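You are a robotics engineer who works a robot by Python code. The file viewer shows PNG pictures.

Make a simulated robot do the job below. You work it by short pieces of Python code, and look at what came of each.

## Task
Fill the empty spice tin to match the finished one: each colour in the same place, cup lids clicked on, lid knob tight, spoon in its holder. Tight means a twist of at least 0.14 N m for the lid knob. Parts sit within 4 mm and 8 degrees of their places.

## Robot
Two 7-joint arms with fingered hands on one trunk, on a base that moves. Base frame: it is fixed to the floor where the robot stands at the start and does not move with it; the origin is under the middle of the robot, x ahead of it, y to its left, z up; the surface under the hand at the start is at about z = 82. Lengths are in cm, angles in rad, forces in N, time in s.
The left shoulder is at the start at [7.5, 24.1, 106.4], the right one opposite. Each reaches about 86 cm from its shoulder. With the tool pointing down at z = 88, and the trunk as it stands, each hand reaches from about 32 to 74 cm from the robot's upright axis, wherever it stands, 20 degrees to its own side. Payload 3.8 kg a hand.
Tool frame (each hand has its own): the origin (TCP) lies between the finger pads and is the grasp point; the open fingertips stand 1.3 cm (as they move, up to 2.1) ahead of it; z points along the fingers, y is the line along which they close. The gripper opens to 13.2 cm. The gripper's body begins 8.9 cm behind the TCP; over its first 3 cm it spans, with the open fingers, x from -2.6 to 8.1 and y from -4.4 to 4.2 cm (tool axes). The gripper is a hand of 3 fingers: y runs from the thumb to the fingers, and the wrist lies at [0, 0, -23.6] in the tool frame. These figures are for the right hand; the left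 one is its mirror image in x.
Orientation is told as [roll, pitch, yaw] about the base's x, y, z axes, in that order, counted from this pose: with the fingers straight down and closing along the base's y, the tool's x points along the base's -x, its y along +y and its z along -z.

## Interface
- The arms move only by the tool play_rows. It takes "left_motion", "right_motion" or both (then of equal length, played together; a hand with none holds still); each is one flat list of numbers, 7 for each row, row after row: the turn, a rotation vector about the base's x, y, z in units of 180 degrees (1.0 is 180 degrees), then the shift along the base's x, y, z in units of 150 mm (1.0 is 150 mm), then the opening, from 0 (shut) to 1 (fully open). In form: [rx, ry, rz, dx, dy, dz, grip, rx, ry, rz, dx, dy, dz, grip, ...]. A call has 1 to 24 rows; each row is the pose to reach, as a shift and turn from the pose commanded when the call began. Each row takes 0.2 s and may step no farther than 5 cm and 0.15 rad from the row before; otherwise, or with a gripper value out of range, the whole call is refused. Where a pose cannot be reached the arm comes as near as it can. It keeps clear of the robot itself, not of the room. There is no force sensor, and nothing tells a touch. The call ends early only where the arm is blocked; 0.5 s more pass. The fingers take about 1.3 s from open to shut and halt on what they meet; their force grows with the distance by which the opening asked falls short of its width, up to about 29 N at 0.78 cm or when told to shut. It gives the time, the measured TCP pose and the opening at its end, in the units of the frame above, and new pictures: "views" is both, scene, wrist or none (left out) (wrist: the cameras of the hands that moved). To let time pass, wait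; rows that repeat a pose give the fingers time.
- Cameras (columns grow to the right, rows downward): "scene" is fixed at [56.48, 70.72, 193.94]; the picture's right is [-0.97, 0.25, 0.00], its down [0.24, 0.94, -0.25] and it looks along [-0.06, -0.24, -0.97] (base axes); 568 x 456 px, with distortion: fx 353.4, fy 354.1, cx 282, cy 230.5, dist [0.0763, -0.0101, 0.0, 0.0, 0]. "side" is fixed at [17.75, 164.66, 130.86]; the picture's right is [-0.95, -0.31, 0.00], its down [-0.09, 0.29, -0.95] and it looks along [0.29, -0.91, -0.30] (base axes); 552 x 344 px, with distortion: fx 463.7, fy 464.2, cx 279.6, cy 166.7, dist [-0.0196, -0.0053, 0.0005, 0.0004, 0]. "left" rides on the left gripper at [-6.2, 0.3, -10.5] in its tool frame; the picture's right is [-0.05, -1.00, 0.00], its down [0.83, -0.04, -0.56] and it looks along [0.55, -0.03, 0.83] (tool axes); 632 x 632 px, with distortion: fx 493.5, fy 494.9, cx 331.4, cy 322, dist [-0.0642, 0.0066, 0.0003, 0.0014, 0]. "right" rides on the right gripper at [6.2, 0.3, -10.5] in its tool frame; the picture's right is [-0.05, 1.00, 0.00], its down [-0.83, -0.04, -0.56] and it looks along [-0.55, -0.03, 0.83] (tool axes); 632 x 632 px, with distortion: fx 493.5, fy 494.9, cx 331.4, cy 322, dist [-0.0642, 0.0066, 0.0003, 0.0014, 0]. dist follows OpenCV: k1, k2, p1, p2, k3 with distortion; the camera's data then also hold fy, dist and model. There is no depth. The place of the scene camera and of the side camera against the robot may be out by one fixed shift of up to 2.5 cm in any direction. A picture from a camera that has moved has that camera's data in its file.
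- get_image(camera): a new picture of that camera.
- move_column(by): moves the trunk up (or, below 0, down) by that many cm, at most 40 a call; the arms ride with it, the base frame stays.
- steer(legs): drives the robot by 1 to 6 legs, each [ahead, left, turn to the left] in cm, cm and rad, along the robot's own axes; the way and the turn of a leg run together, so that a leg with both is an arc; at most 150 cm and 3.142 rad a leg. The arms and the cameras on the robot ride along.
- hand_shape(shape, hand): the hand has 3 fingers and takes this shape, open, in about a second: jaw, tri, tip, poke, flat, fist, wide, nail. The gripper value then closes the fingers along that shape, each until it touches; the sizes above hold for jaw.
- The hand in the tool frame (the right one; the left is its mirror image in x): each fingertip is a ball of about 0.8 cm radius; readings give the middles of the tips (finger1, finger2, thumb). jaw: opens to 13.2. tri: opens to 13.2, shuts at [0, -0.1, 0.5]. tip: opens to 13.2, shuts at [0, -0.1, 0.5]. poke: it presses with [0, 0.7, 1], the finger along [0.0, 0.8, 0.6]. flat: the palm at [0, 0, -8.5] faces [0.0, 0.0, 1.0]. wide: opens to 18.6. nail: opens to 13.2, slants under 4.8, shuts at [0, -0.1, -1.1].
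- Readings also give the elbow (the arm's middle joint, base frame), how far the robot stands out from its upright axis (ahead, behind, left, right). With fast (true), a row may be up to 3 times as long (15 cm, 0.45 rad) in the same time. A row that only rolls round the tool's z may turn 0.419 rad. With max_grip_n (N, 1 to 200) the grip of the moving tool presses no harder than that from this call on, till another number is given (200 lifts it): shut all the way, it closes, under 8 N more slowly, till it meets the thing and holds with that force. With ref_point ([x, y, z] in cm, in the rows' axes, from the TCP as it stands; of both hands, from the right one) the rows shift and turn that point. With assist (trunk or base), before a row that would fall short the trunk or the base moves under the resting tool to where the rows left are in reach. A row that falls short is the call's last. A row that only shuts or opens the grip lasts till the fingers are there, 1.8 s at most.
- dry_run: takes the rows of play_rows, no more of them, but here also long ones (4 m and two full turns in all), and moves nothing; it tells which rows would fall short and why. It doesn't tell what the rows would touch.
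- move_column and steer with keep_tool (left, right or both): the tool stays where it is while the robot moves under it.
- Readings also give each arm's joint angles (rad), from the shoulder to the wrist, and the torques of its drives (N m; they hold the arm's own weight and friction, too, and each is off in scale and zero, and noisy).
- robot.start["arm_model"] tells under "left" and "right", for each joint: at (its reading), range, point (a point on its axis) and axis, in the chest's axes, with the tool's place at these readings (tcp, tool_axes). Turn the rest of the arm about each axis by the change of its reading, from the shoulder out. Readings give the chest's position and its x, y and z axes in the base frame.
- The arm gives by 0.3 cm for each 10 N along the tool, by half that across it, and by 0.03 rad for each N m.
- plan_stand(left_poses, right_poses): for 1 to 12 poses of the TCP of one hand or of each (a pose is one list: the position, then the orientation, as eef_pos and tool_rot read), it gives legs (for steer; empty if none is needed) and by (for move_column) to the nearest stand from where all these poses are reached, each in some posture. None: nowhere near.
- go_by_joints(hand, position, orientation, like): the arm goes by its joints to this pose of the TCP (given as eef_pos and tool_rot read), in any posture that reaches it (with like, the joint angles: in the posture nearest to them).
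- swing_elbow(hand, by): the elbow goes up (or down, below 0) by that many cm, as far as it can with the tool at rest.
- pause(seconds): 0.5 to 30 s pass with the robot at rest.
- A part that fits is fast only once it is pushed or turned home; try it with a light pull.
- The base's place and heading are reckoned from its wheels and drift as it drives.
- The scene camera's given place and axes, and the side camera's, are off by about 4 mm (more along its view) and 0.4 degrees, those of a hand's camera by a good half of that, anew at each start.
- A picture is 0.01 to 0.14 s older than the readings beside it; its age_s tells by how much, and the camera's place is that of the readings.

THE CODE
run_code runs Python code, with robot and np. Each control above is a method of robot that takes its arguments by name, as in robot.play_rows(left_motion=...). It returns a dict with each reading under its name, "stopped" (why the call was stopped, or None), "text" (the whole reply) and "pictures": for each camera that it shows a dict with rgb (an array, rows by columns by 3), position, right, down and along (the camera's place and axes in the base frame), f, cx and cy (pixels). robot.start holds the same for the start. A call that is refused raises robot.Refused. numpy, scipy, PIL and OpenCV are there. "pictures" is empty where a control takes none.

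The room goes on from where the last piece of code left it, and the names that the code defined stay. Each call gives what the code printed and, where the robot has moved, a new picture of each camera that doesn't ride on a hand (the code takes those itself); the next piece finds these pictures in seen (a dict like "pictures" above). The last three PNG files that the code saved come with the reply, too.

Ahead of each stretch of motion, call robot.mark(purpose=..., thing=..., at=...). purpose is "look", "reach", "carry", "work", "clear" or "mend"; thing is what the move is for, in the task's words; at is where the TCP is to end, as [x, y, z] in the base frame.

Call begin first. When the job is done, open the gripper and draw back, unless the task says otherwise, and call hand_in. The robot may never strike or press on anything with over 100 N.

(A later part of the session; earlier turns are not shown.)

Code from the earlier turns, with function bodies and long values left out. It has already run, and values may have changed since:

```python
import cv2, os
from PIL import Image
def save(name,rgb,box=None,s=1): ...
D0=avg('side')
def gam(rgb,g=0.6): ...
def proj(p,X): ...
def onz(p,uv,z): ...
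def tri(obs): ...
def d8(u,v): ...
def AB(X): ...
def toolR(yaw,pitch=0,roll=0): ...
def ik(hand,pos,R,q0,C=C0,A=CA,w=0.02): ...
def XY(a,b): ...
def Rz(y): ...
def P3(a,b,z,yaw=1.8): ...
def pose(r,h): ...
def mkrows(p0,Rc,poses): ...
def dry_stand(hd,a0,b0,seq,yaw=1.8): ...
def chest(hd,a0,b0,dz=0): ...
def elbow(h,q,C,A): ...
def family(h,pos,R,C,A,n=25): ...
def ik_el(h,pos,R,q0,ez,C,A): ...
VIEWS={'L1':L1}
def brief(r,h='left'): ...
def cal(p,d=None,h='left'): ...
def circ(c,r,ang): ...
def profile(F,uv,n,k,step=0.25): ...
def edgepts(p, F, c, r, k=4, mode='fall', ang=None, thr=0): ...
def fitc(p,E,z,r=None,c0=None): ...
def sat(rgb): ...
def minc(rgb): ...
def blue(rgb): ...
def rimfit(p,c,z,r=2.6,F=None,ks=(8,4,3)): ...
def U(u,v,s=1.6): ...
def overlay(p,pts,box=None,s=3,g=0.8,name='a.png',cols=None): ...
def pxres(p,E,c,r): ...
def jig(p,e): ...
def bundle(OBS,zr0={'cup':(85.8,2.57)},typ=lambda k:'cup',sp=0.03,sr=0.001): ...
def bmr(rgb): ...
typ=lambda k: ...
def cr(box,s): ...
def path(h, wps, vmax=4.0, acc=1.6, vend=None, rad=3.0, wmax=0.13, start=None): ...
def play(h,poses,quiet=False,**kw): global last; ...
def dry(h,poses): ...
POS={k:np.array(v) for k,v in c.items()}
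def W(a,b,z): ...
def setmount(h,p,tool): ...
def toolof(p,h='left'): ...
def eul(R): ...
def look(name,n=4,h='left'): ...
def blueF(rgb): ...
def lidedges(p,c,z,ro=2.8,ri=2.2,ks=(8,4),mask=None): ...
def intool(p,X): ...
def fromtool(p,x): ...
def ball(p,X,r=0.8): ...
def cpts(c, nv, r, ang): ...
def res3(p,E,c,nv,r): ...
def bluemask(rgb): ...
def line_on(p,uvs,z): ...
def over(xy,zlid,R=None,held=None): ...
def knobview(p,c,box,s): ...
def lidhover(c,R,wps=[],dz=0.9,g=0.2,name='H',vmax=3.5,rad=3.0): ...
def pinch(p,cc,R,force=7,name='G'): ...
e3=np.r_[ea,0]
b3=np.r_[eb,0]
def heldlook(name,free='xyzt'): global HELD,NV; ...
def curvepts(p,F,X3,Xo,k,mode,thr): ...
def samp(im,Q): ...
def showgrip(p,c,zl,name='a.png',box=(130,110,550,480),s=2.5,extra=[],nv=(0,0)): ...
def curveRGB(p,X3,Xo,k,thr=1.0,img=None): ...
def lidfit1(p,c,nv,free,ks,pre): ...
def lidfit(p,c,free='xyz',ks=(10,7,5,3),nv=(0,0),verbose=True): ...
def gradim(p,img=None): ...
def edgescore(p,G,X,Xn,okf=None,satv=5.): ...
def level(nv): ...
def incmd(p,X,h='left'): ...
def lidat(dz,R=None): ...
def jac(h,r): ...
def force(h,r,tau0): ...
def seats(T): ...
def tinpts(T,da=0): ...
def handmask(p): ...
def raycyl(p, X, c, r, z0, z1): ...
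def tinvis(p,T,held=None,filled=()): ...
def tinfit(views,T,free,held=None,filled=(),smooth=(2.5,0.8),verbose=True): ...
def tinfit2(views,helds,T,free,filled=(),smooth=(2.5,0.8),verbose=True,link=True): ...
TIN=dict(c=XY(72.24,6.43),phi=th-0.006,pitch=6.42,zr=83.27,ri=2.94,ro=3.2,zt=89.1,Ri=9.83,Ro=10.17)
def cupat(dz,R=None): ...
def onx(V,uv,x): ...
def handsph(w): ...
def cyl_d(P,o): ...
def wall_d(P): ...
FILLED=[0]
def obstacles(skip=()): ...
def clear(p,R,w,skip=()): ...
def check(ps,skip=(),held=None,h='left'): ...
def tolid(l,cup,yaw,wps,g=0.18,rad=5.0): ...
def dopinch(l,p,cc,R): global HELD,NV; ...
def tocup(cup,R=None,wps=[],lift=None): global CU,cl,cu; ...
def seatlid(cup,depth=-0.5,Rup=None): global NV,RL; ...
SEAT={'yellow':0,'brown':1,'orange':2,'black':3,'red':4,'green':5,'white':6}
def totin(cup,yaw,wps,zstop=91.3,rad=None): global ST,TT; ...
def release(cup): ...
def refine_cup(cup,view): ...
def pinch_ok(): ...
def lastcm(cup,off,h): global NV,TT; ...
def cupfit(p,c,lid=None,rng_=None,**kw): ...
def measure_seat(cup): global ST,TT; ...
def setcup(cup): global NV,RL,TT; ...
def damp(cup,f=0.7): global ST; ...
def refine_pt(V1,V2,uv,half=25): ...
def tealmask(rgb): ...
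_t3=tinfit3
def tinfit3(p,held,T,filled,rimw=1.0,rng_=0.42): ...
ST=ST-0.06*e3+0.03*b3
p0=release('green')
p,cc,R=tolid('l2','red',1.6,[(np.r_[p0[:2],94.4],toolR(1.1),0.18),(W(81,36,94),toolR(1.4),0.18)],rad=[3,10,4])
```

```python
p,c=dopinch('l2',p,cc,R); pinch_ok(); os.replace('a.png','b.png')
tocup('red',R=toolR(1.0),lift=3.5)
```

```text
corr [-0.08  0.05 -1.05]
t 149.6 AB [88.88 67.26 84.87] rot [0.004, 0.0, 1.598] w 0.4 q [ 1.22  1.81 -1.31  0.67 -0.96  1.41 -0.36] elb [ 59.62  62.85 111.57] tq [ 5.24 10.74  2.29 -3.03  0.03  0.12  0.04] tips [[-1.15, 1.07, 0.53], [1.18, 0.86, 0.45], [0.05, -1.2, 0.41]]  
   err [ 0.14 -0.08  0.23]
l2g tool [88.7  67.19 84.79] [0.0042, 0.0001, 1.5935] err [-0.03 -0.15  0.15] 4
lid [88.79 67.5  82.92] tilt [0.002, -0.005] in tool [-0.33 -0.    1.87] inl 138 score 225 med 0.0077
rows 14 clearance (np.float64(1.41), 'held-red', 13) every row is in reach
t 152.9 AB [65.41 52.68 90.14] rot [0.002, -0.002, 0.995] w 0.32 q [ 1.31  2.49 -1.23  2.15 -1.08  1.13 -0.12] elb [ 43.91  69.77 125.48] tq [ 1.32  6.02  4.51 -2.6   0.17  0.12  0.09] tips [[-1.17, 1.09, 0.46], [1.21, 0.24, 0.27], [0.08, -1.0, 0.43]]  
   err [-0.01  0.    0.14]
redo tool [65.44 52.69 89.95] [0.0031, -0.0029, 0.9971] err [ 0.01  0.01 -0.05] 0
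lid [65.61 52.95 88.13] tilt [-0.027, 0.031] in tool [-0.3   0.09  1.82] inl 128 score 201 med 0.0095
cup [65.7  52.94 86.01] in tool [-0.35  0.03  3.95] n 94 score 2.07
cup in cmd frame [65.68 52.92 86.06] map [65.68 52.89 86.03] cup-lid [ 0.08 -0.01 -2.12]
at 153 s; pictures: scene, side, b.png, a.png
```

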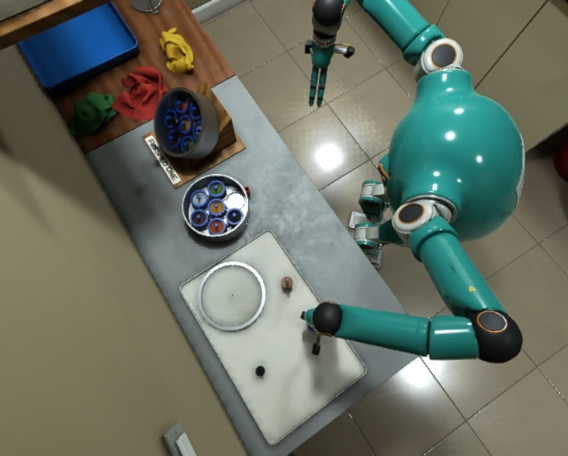

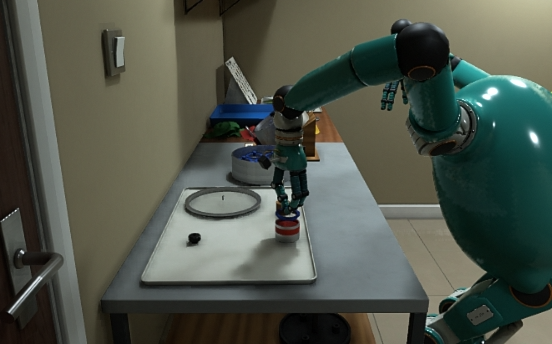

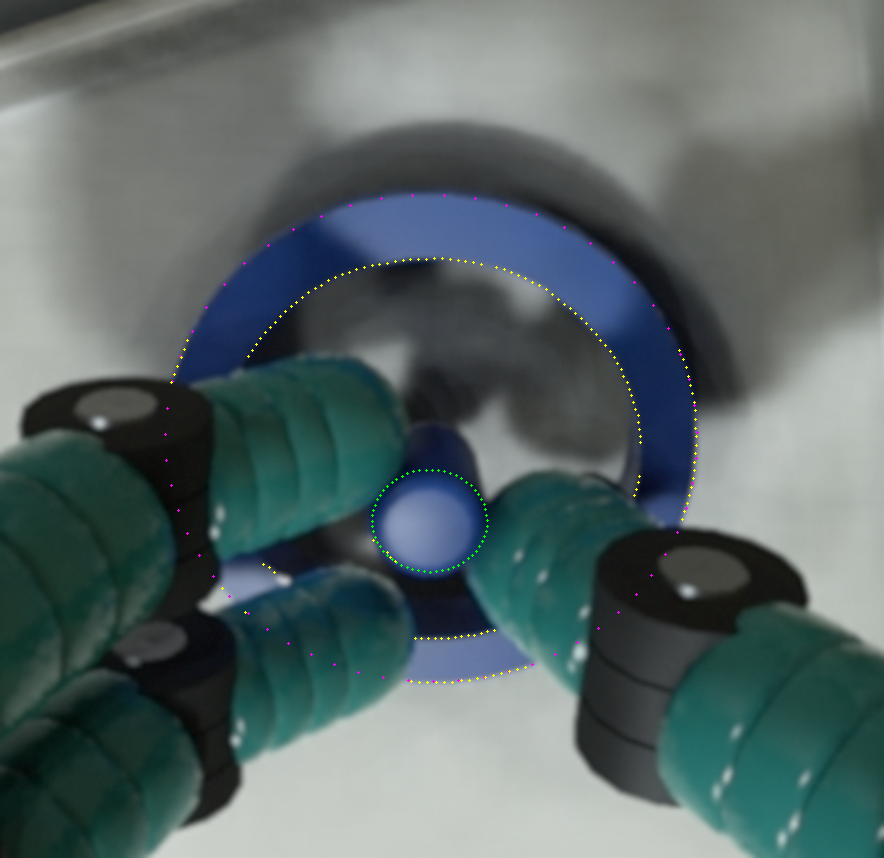

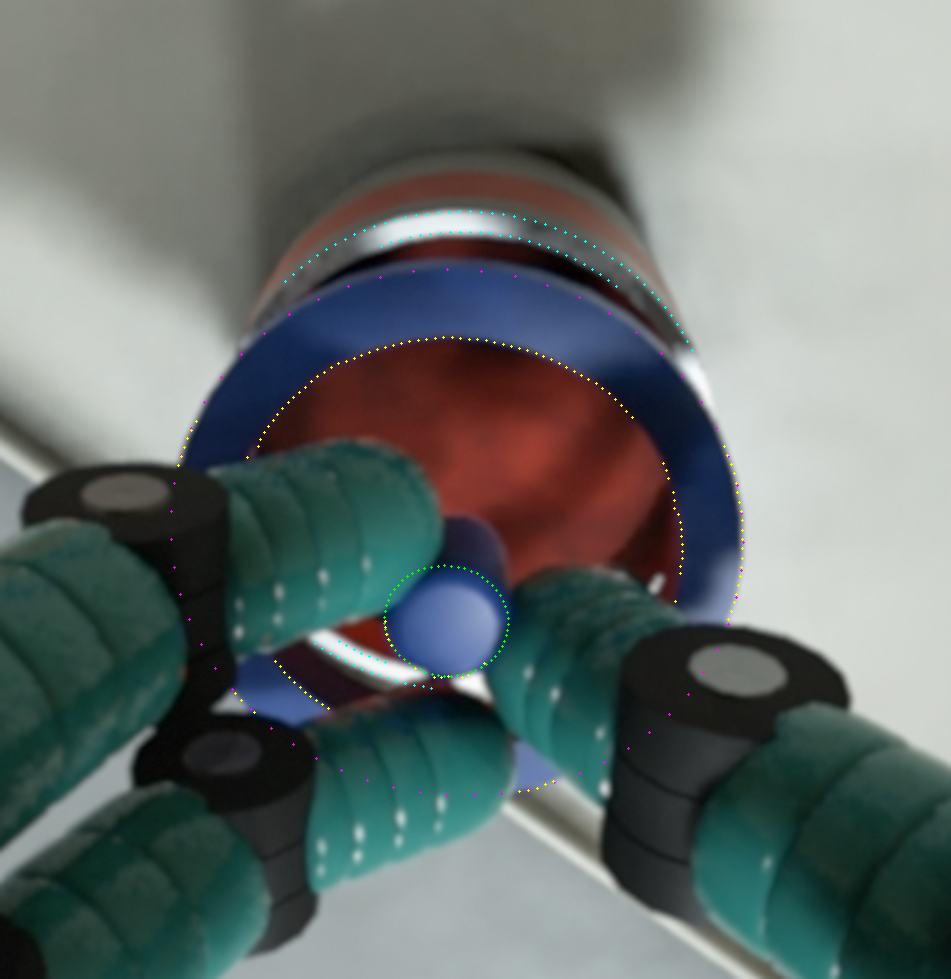

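```python
seatlid('red',depth=-0.55)
```

```text
t 154.4 AB [65.57 52.55 88.06] rot [0.041, 0.0, 1.0] w 0.31 q [ 1.29  2.43 -1.24  2.14 -1.12  1.12 -0.08] elb [ 46.33  69.7  124.51] tq [-0.3   4.45  0.71 -0.42 -0.38 -0.19  0.08] tips [[-1.19, 1.07, 0.61], [1.21, 0.24, 0.27], [0.0, -0.96, 0.27]]  
   err [ 0.02 -0.05  0.74]
redp tool [65.56 52.6  88.22] [0.0408, 0.0025, 0.9965] err [ 0.  -0.   0.9] 0
lid [65.64 52.96 86.45] tilt [-0.01, 0.005] in tool [-0.29  0.16  1.78] inl 143 score 216 med 0.0083
press F [  1.36   1.89 -13.18] lid over rim 0.42
t 155.3 AB [65.53 52.49 89.09] rot [0.028, -0.005, 0.994] w 0.24 q [ 1.3   2.46 -1.23  2.15 -1.1   1.13 -0.09] elb [ 45.3   69.75 125.03] tq [ 2.02  6.31  4.54 -1.97  0.14  0.01 -0.01] tips [[-1.19, 1.07, 0.61], [1.21, 0.24, 0.27], [-0.02, -1.04, 0.47]]  
   err [-0.04 -0.09  0.11]
redu tool [65.57 52.55 89.03] [0.0267, -0.0026, 0.9967] err [-0.01 -0.03  0.05] 3
lid [65.72 52.84 87.2 ] tilt [-0.027, 0.013] in tool [-0.3   0.08  1.84] inl 146 score 220 med 0.0086
at 155 s; pictures: scene, side, a.png
```

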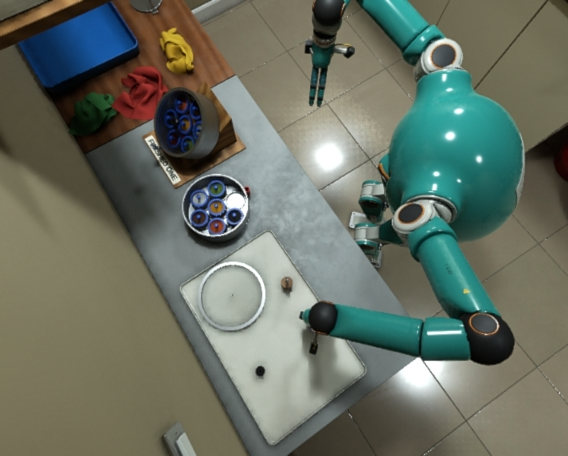

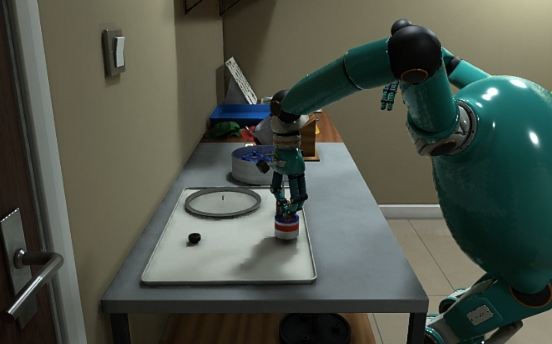

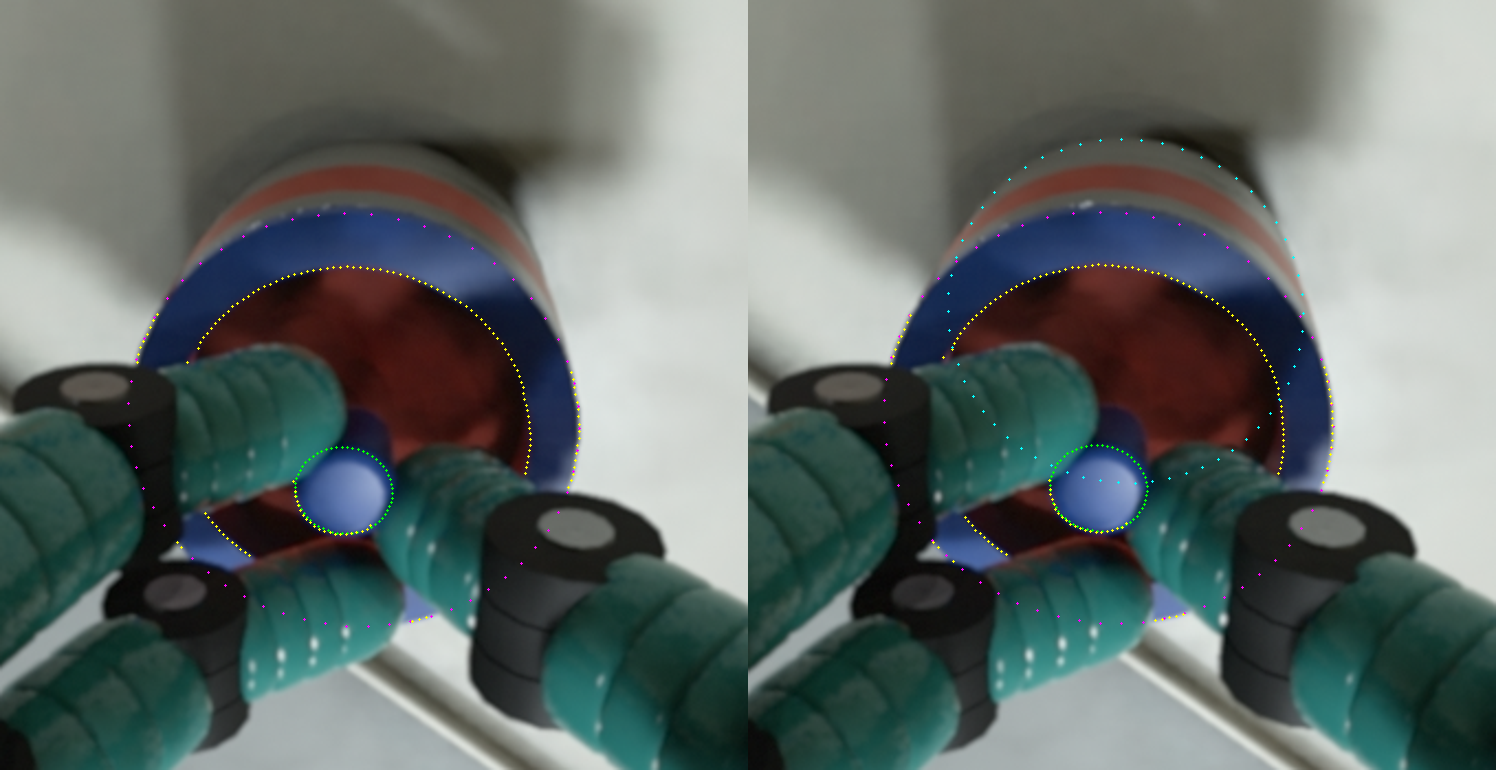

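```python
totin('red',0.07,[(74,44,0,0.25),(72,24,0,0.65)],zstop=88.6,rad=[4,7,8,2.6])
```

```text
rows 19 clearance (np.float64(0.6), 'held-tin', 16) every row is in reach
t 159.4 AB [65.27  6.42 90.64] rot [0.054, 0.015, 0.066] w 0.24 q [ 1.99  0.95 -1.25  1.29 -1.49  1.72 -0.26] elb [ 62.34  34.51 111.1 ] tq [17.08  4.22  6.19  1.    0.03  0.05  0.1 ] tips [[-1.19, 1.07, 0.61], [1.21, 0.24, 0.27], [-0.02, -1.04, 0.47]]  
   err [0.01 0.14 0.21]
redt tool [65.24  6.3  90.64] [0.0535, 0.0163, 0.0645] err [-0.01  0.02  0.21] 1
lid [65.56  6.37 88.81] tilt [0.018, 0.016] in tool [-0.31  0.06  1.83] inl 141 score 221 med 0.0069
tin [71.88  6.3   0.  ] score 1.8 n 157
seat in cmd frame [65.48  6.25 83.06] map [65.56  6.37] cup bottom - seat [ 0.02 -0.01  1.49]
at 159 s; pictures: scene, side, a.png
```

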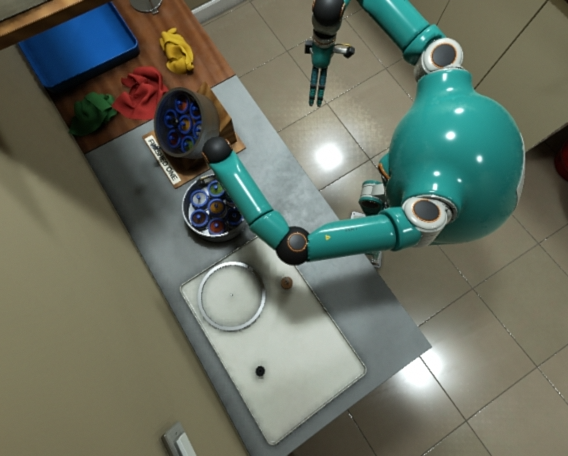

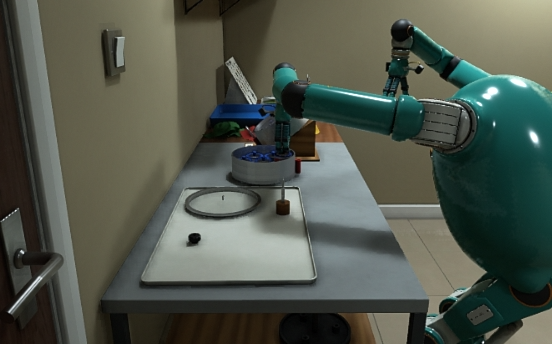

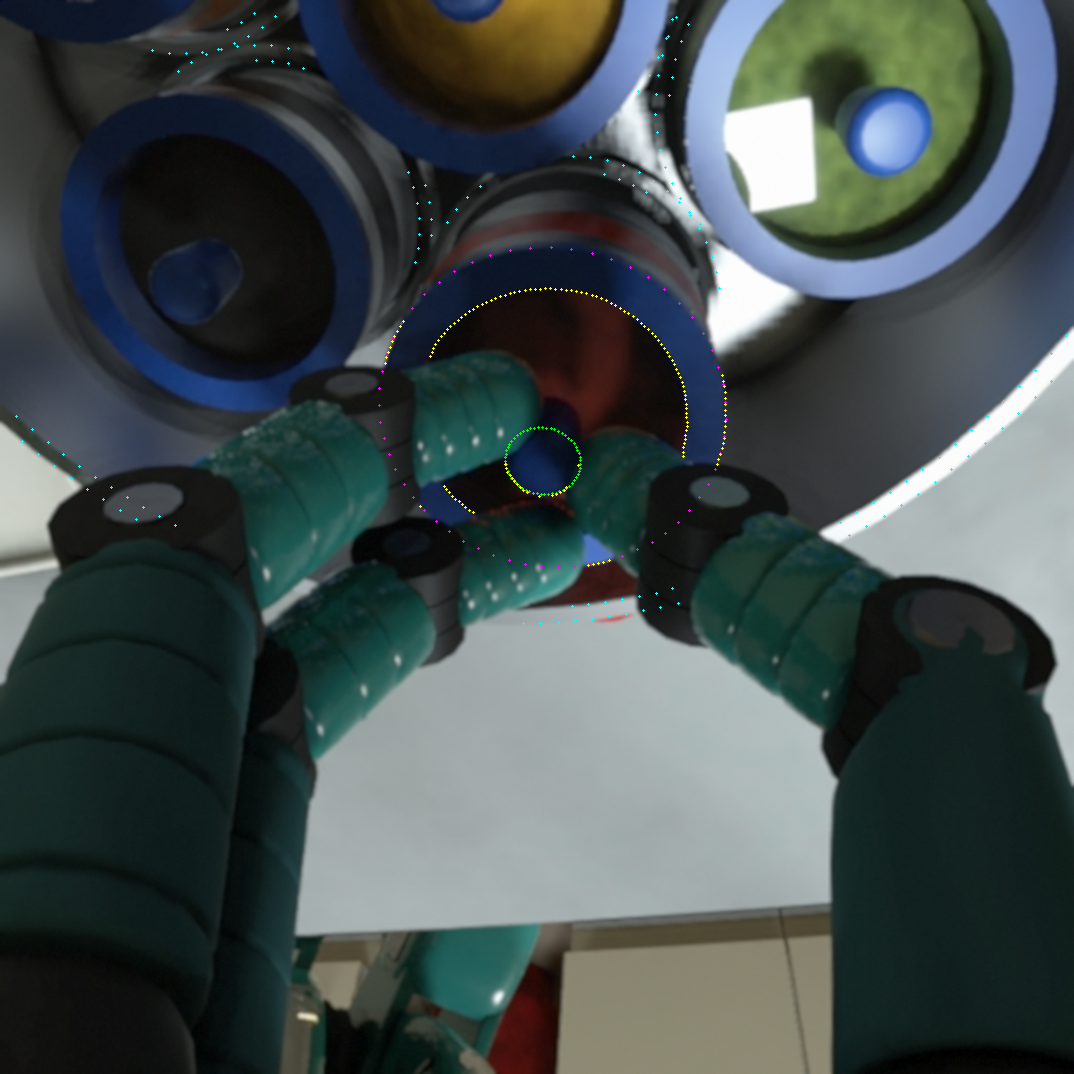

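```python
ST=ST+0.02*e3+0.03*b3; ST[2]=83.15
setcup('red')
```

```text
hand clearance (0.37, 'tin')
t 160.7 AB [65.28  6.18 88.38] rot [0.07, -0.002, 0.066] w 0.29 q [ 1.96  0.94 -1.27  1.3  -1.52  1.68 -0.25] elb [ 62.48  34.45 110.53] tq [14.09  3.4   4.73  1.59  0.14 -0.12  0.  ] tips [[-1.19, 1.07, 0.61], [1.21, 0.24, 0.27], [-0.02, -0.94, 0.39]]  
   err [ 0.12 -0.01  0.41]
reds tool [65.14  6.24 88.37] [0.0694, -0.0012, 0.0656] err [-0.02  0.05  0.39] 0
lid [65.5   6.4  86.58] tilt [-0.003, 0.007] in tool [-0.3   0.12  1.8 ] inl 112 score 199 med 0.0079
tin [71.85  6.43  0.  ] score 1.66 n 132
F [-0.29 -0.38 -5.7 ] lid - seat [ 0.07 -0.05  3.31]
at 161 s; pictures: scene, side, a.png
```

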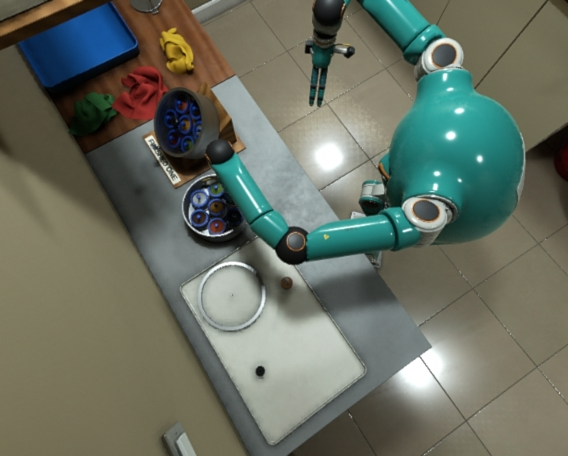

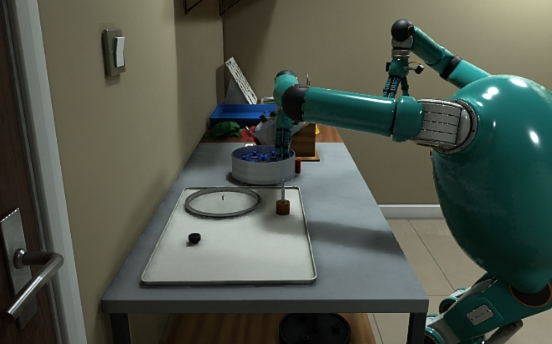

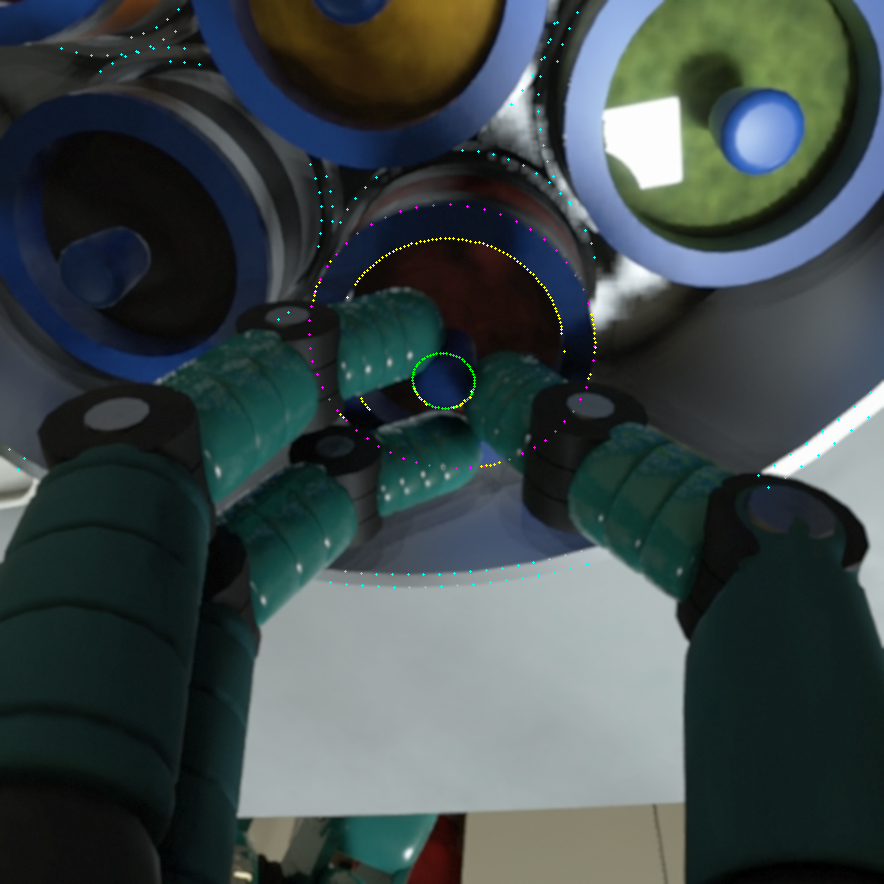

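```python
p0=release('red')
robot.mark(purpose='reach',thing='lid knob',at=list(np.r_[POS['knob'],84.5]))
ps=path('left',[(np.r_[p0[:2],95],toolR(0.15),0.3),(W(72,14,99),toolR(1.5),0.62)],vmax=4.6,acc=1.4,rad=[3]); check(ps); play('left',ps)
N1=look('N1'); p=cal(N1)
TT=tinfit3(p,None,TIN,FILLED); Es=[]
for k,s in SEAT.items():
    c,nv,E=lidfit(p,np.r_[seats(TT)[s],TT['zr']+3.2],'xyzt',verbose=False); Es.append(E); print(k,AB(c-np.r_[seats(TT)[s],TT['zr']]),nv.round(3),len(E))
_=overlay(p,[np.vstack(Es),proj(p,tinpts(TT)[:400])],None,1.7)
```

```text
after release w 2.02 [[-1.21, 1.89, 0.5], [1.16, 1.7, 0.49], [0.01, -1.84, 0.41]]
redr tool [65.11  6.14 91.29] [0.0729, -0.0009, 0.0651] err [-0.04 -0.04  0.12] 0
lid [65.42  6.36 86.47] tilt [-0.007, 0.004] in tool [-0.24 -0.06  4.83] inl 255 score 274 med 0.0085
rows 15 clearance (1.78, 'tin', 0) every row is in reach
t 165.2 AB [72.22 13.88 99.12] rot [0.007, 0.005, 1.497] w 7.97 q [ 2.11  1.2  -1.26  1.27 -1.39  1.8   0.96] elb [ 63.37  41.72 115.16] tq [14.53  3.18  5.45  0.61  0.06  0.03  0.04] tips [[-1.17, 4.84, 0.49], [1.15, 4.82, 0.47], [-0.07, -5.09, 0.36]]  
   err [ 0.22 -0.12  0.12]
N1 tool [72.01 13.88 99.13] [0.0064, 0.0047, 1.4962] err [ 0.01 -0.12  0.13] 0
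tin [72.01  6.31  0.02] score 2.56 n 506
yellow [-0.03 -0.14  3.32] [-0.   -0.01] 207
brown [-0.04  0.01  3.28] [ 0. -0.] 198
orange [-0.01 -0.16  3.21] [-0.   -0.01] 287
black [-0.09 -0.03  3.11] [-0.01 -0.01] 209
red [ 0.06 -0.    3.37] [-0.01 -0.02] 213
green [0.11 0.03 3.39] [-0.01 -0.02] 220
white [-0.07 -0.05  3.36] [-0.  0.] 203
at 165 s; pictures: scene, side, b.png, a.png
```

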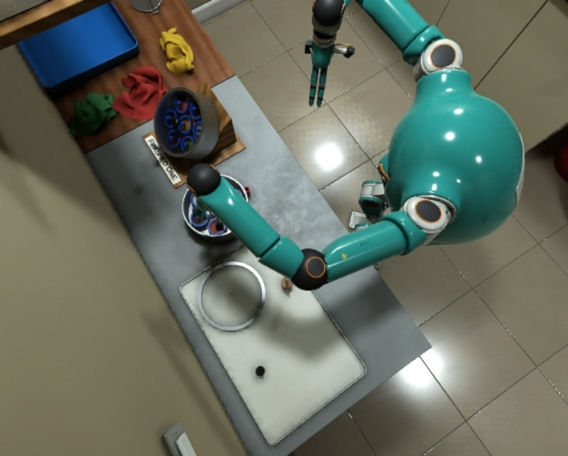

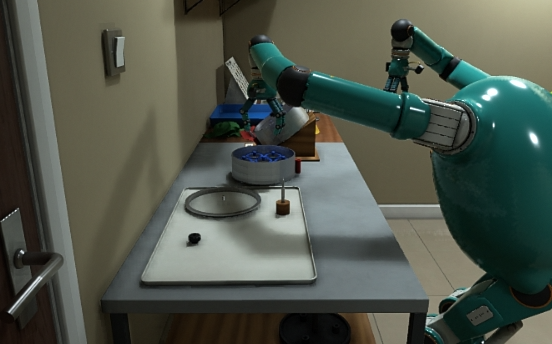

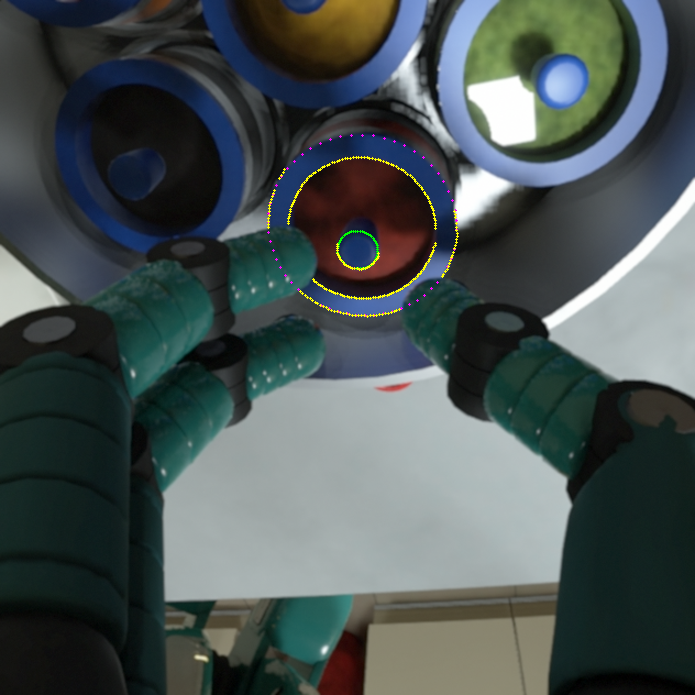

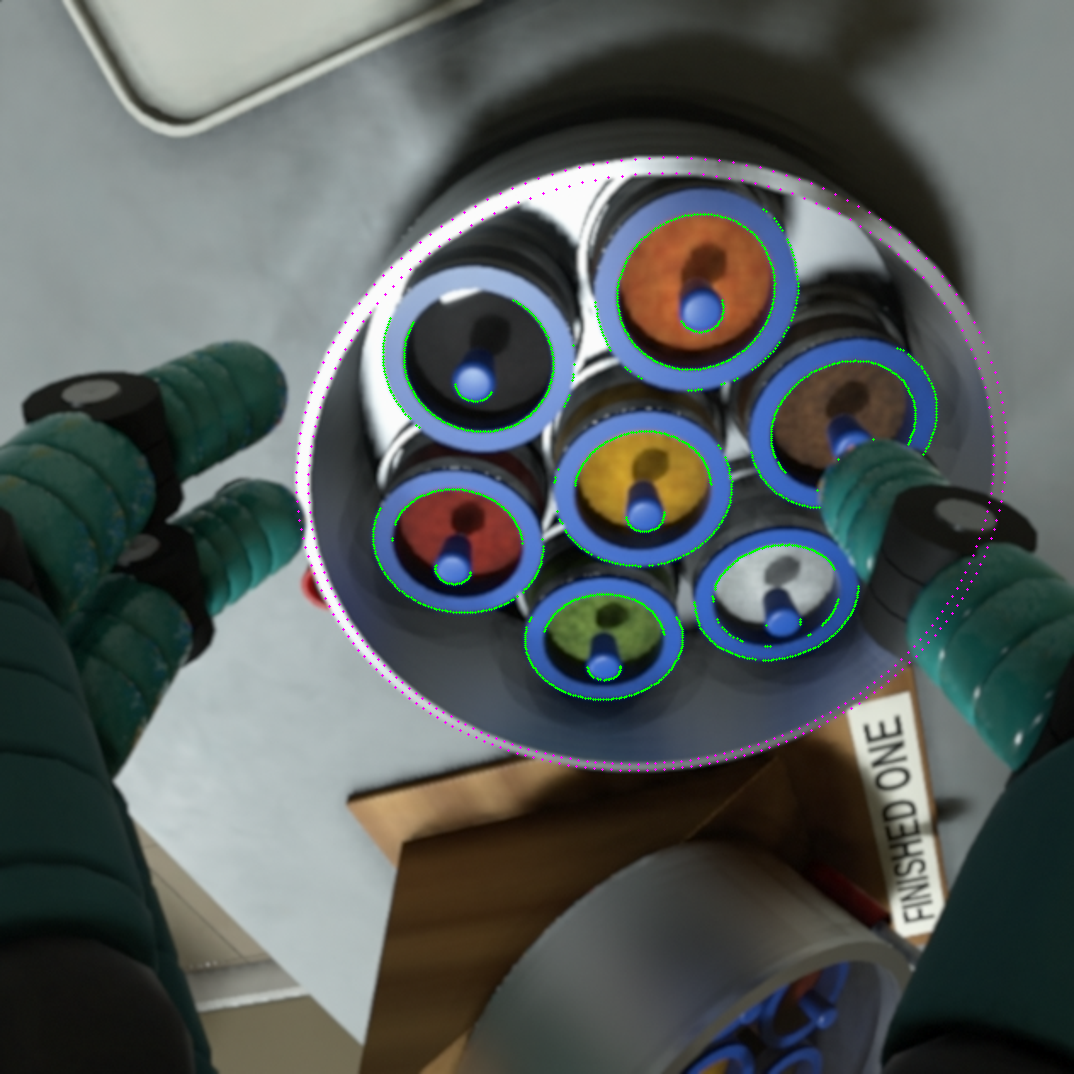

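```python
TIN['c']=XY(71.98,6.35)
def crop(V,uv,h=35,s=7,g=0.5):
    u,v=int(uv[0]),int(uv[1]); return overlay(V,[],(u-h,v-h,u+h,v+h),s,g=g,name=None),(u-h,v-h)
KV=[('M2',U(1361-821,243,1.3)),('l1h',U(431,612,1.5)),('l2h',U(524,762,1.5))]
ims=[crop(VIEWS[v],uv,45,5) for v,uv in KV]; print([b for _,b in ims])
SV=[('M2',U(1263-821,660,1.3)),('L3',U(975,228))]
ims2=[crop(VIEWS[v],uv,18,12.5,0.8) for v,uv in SV]; print([b for _,b in ims2])
i3,b3_=crop(D0,(194.5,238),15,15,0.5); print(b3_)
Image.fromarray(np.vstack([np.hstack([i for i,_ in ims]),np.hstack([i for i,_ in ims2]+[i3])])).save('a.png')
save('b.png',gam(VIEWS['l6h']['rgb'],0.8),(310,240,632,632),3)
```

```text
[(370, 141), (242, 362), (304, 462)]
[(321, 489), (591, 124)]
(179, 223)
at 165 s; pictures: a.png, b.png
```

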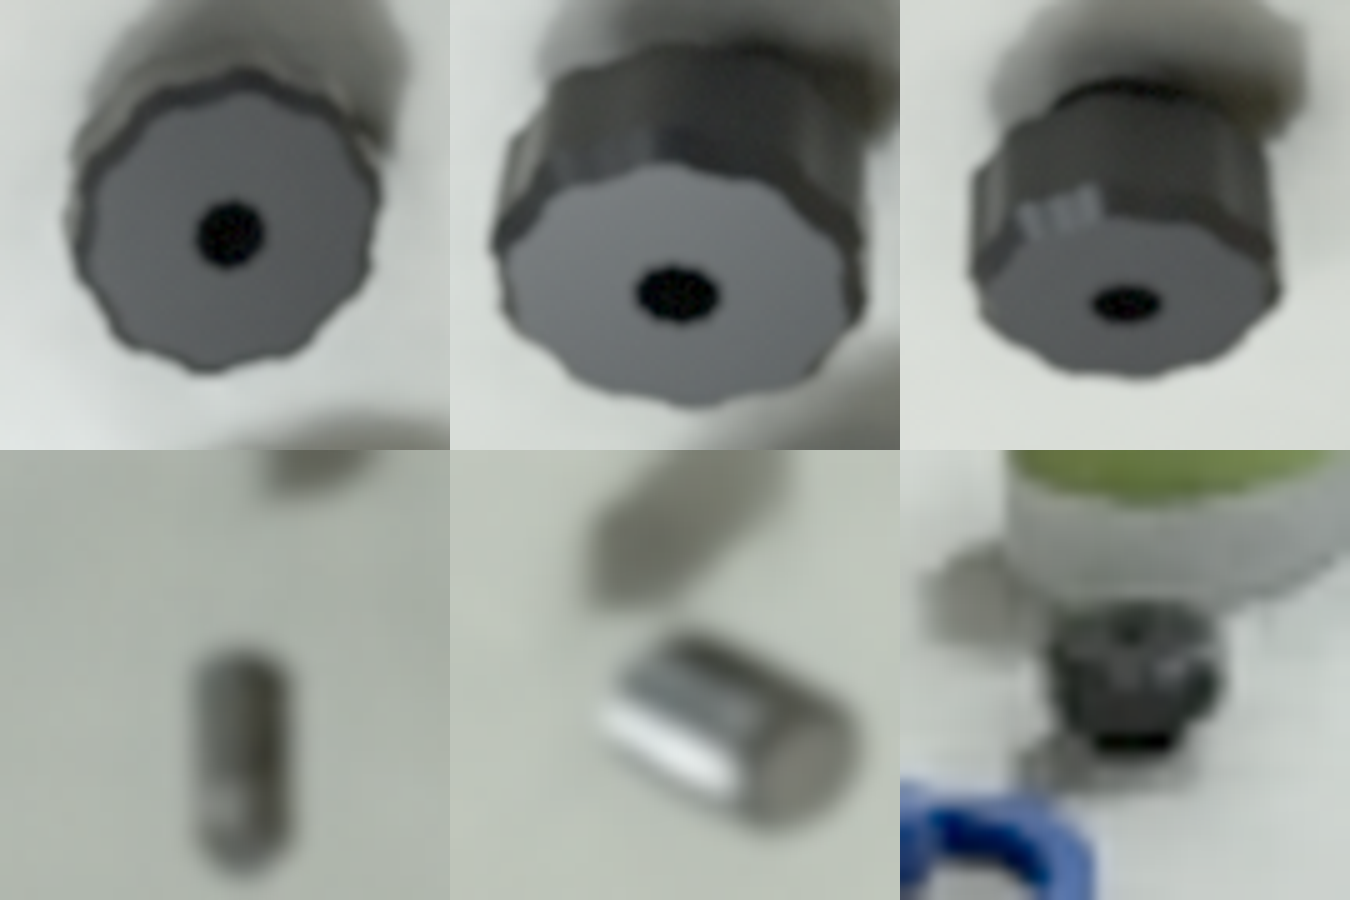

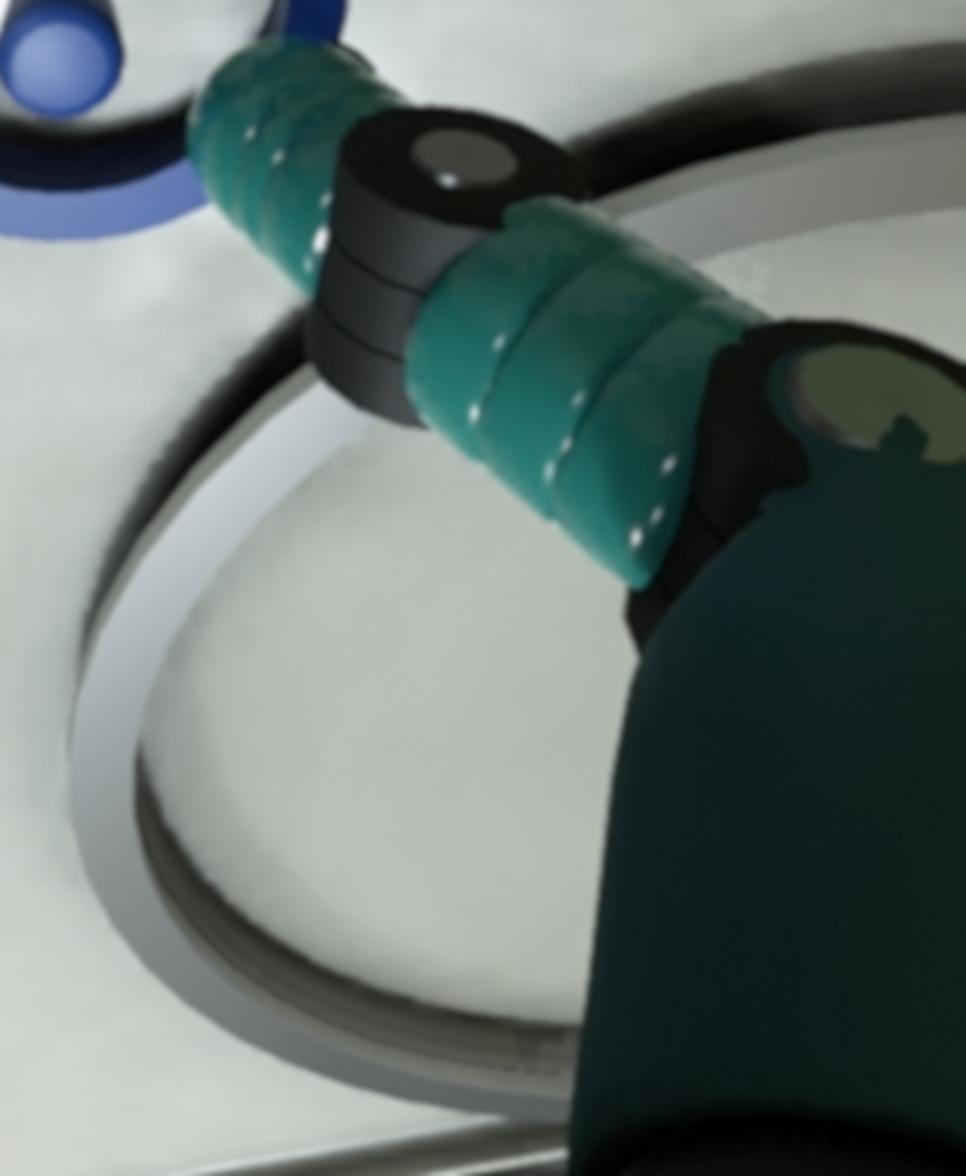

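```python
obs=[(cal(VIEWS['M2']),(415.6,187.5)),(cal(VIEWS['l1h']),(287.1,420.3)),(cal(VIEWS['l2h']),(348.8,522.2))]
X,r=tri(obs); print(AB(X),r)
for o in obs: print(AB(o[0]['position']),AB(onz(o[0],o[1],84.2)))
Image.fromarray(gam(VIEWS['M2']['rgb'],0.7).astype(np.uint8)).resize((1264,1264),Image.BICUBIC).save('a.png')
Image.fromarray(gam(VIEWS['l2h']['rgb'],0.7).astype(np.uint8)).resize((1264,1264),Image.BICUBIC).save('b.png')
Image.fromarray(gam(VIEWS['N1']['rgb'],0.7).astype(np.uint8)).resize((1264,1264),Image.BICUBIC).save('c.png')
```

```text
[86.68 55.   83.83] [array([-0.6, -0.1]), array([ 1. , -0.8]), array([-0.2,  0.8])]
[ 83.49  62.15 104.57] [86.65 55.12 84.2 ]
[90.08 67.07 96.28] [86.74 55.33 84.2 ]
[90.62 73.25 96.27] [86.82 55.6  84.2 ]
at 165 s; pictures: a.png, b.png, c.png
```

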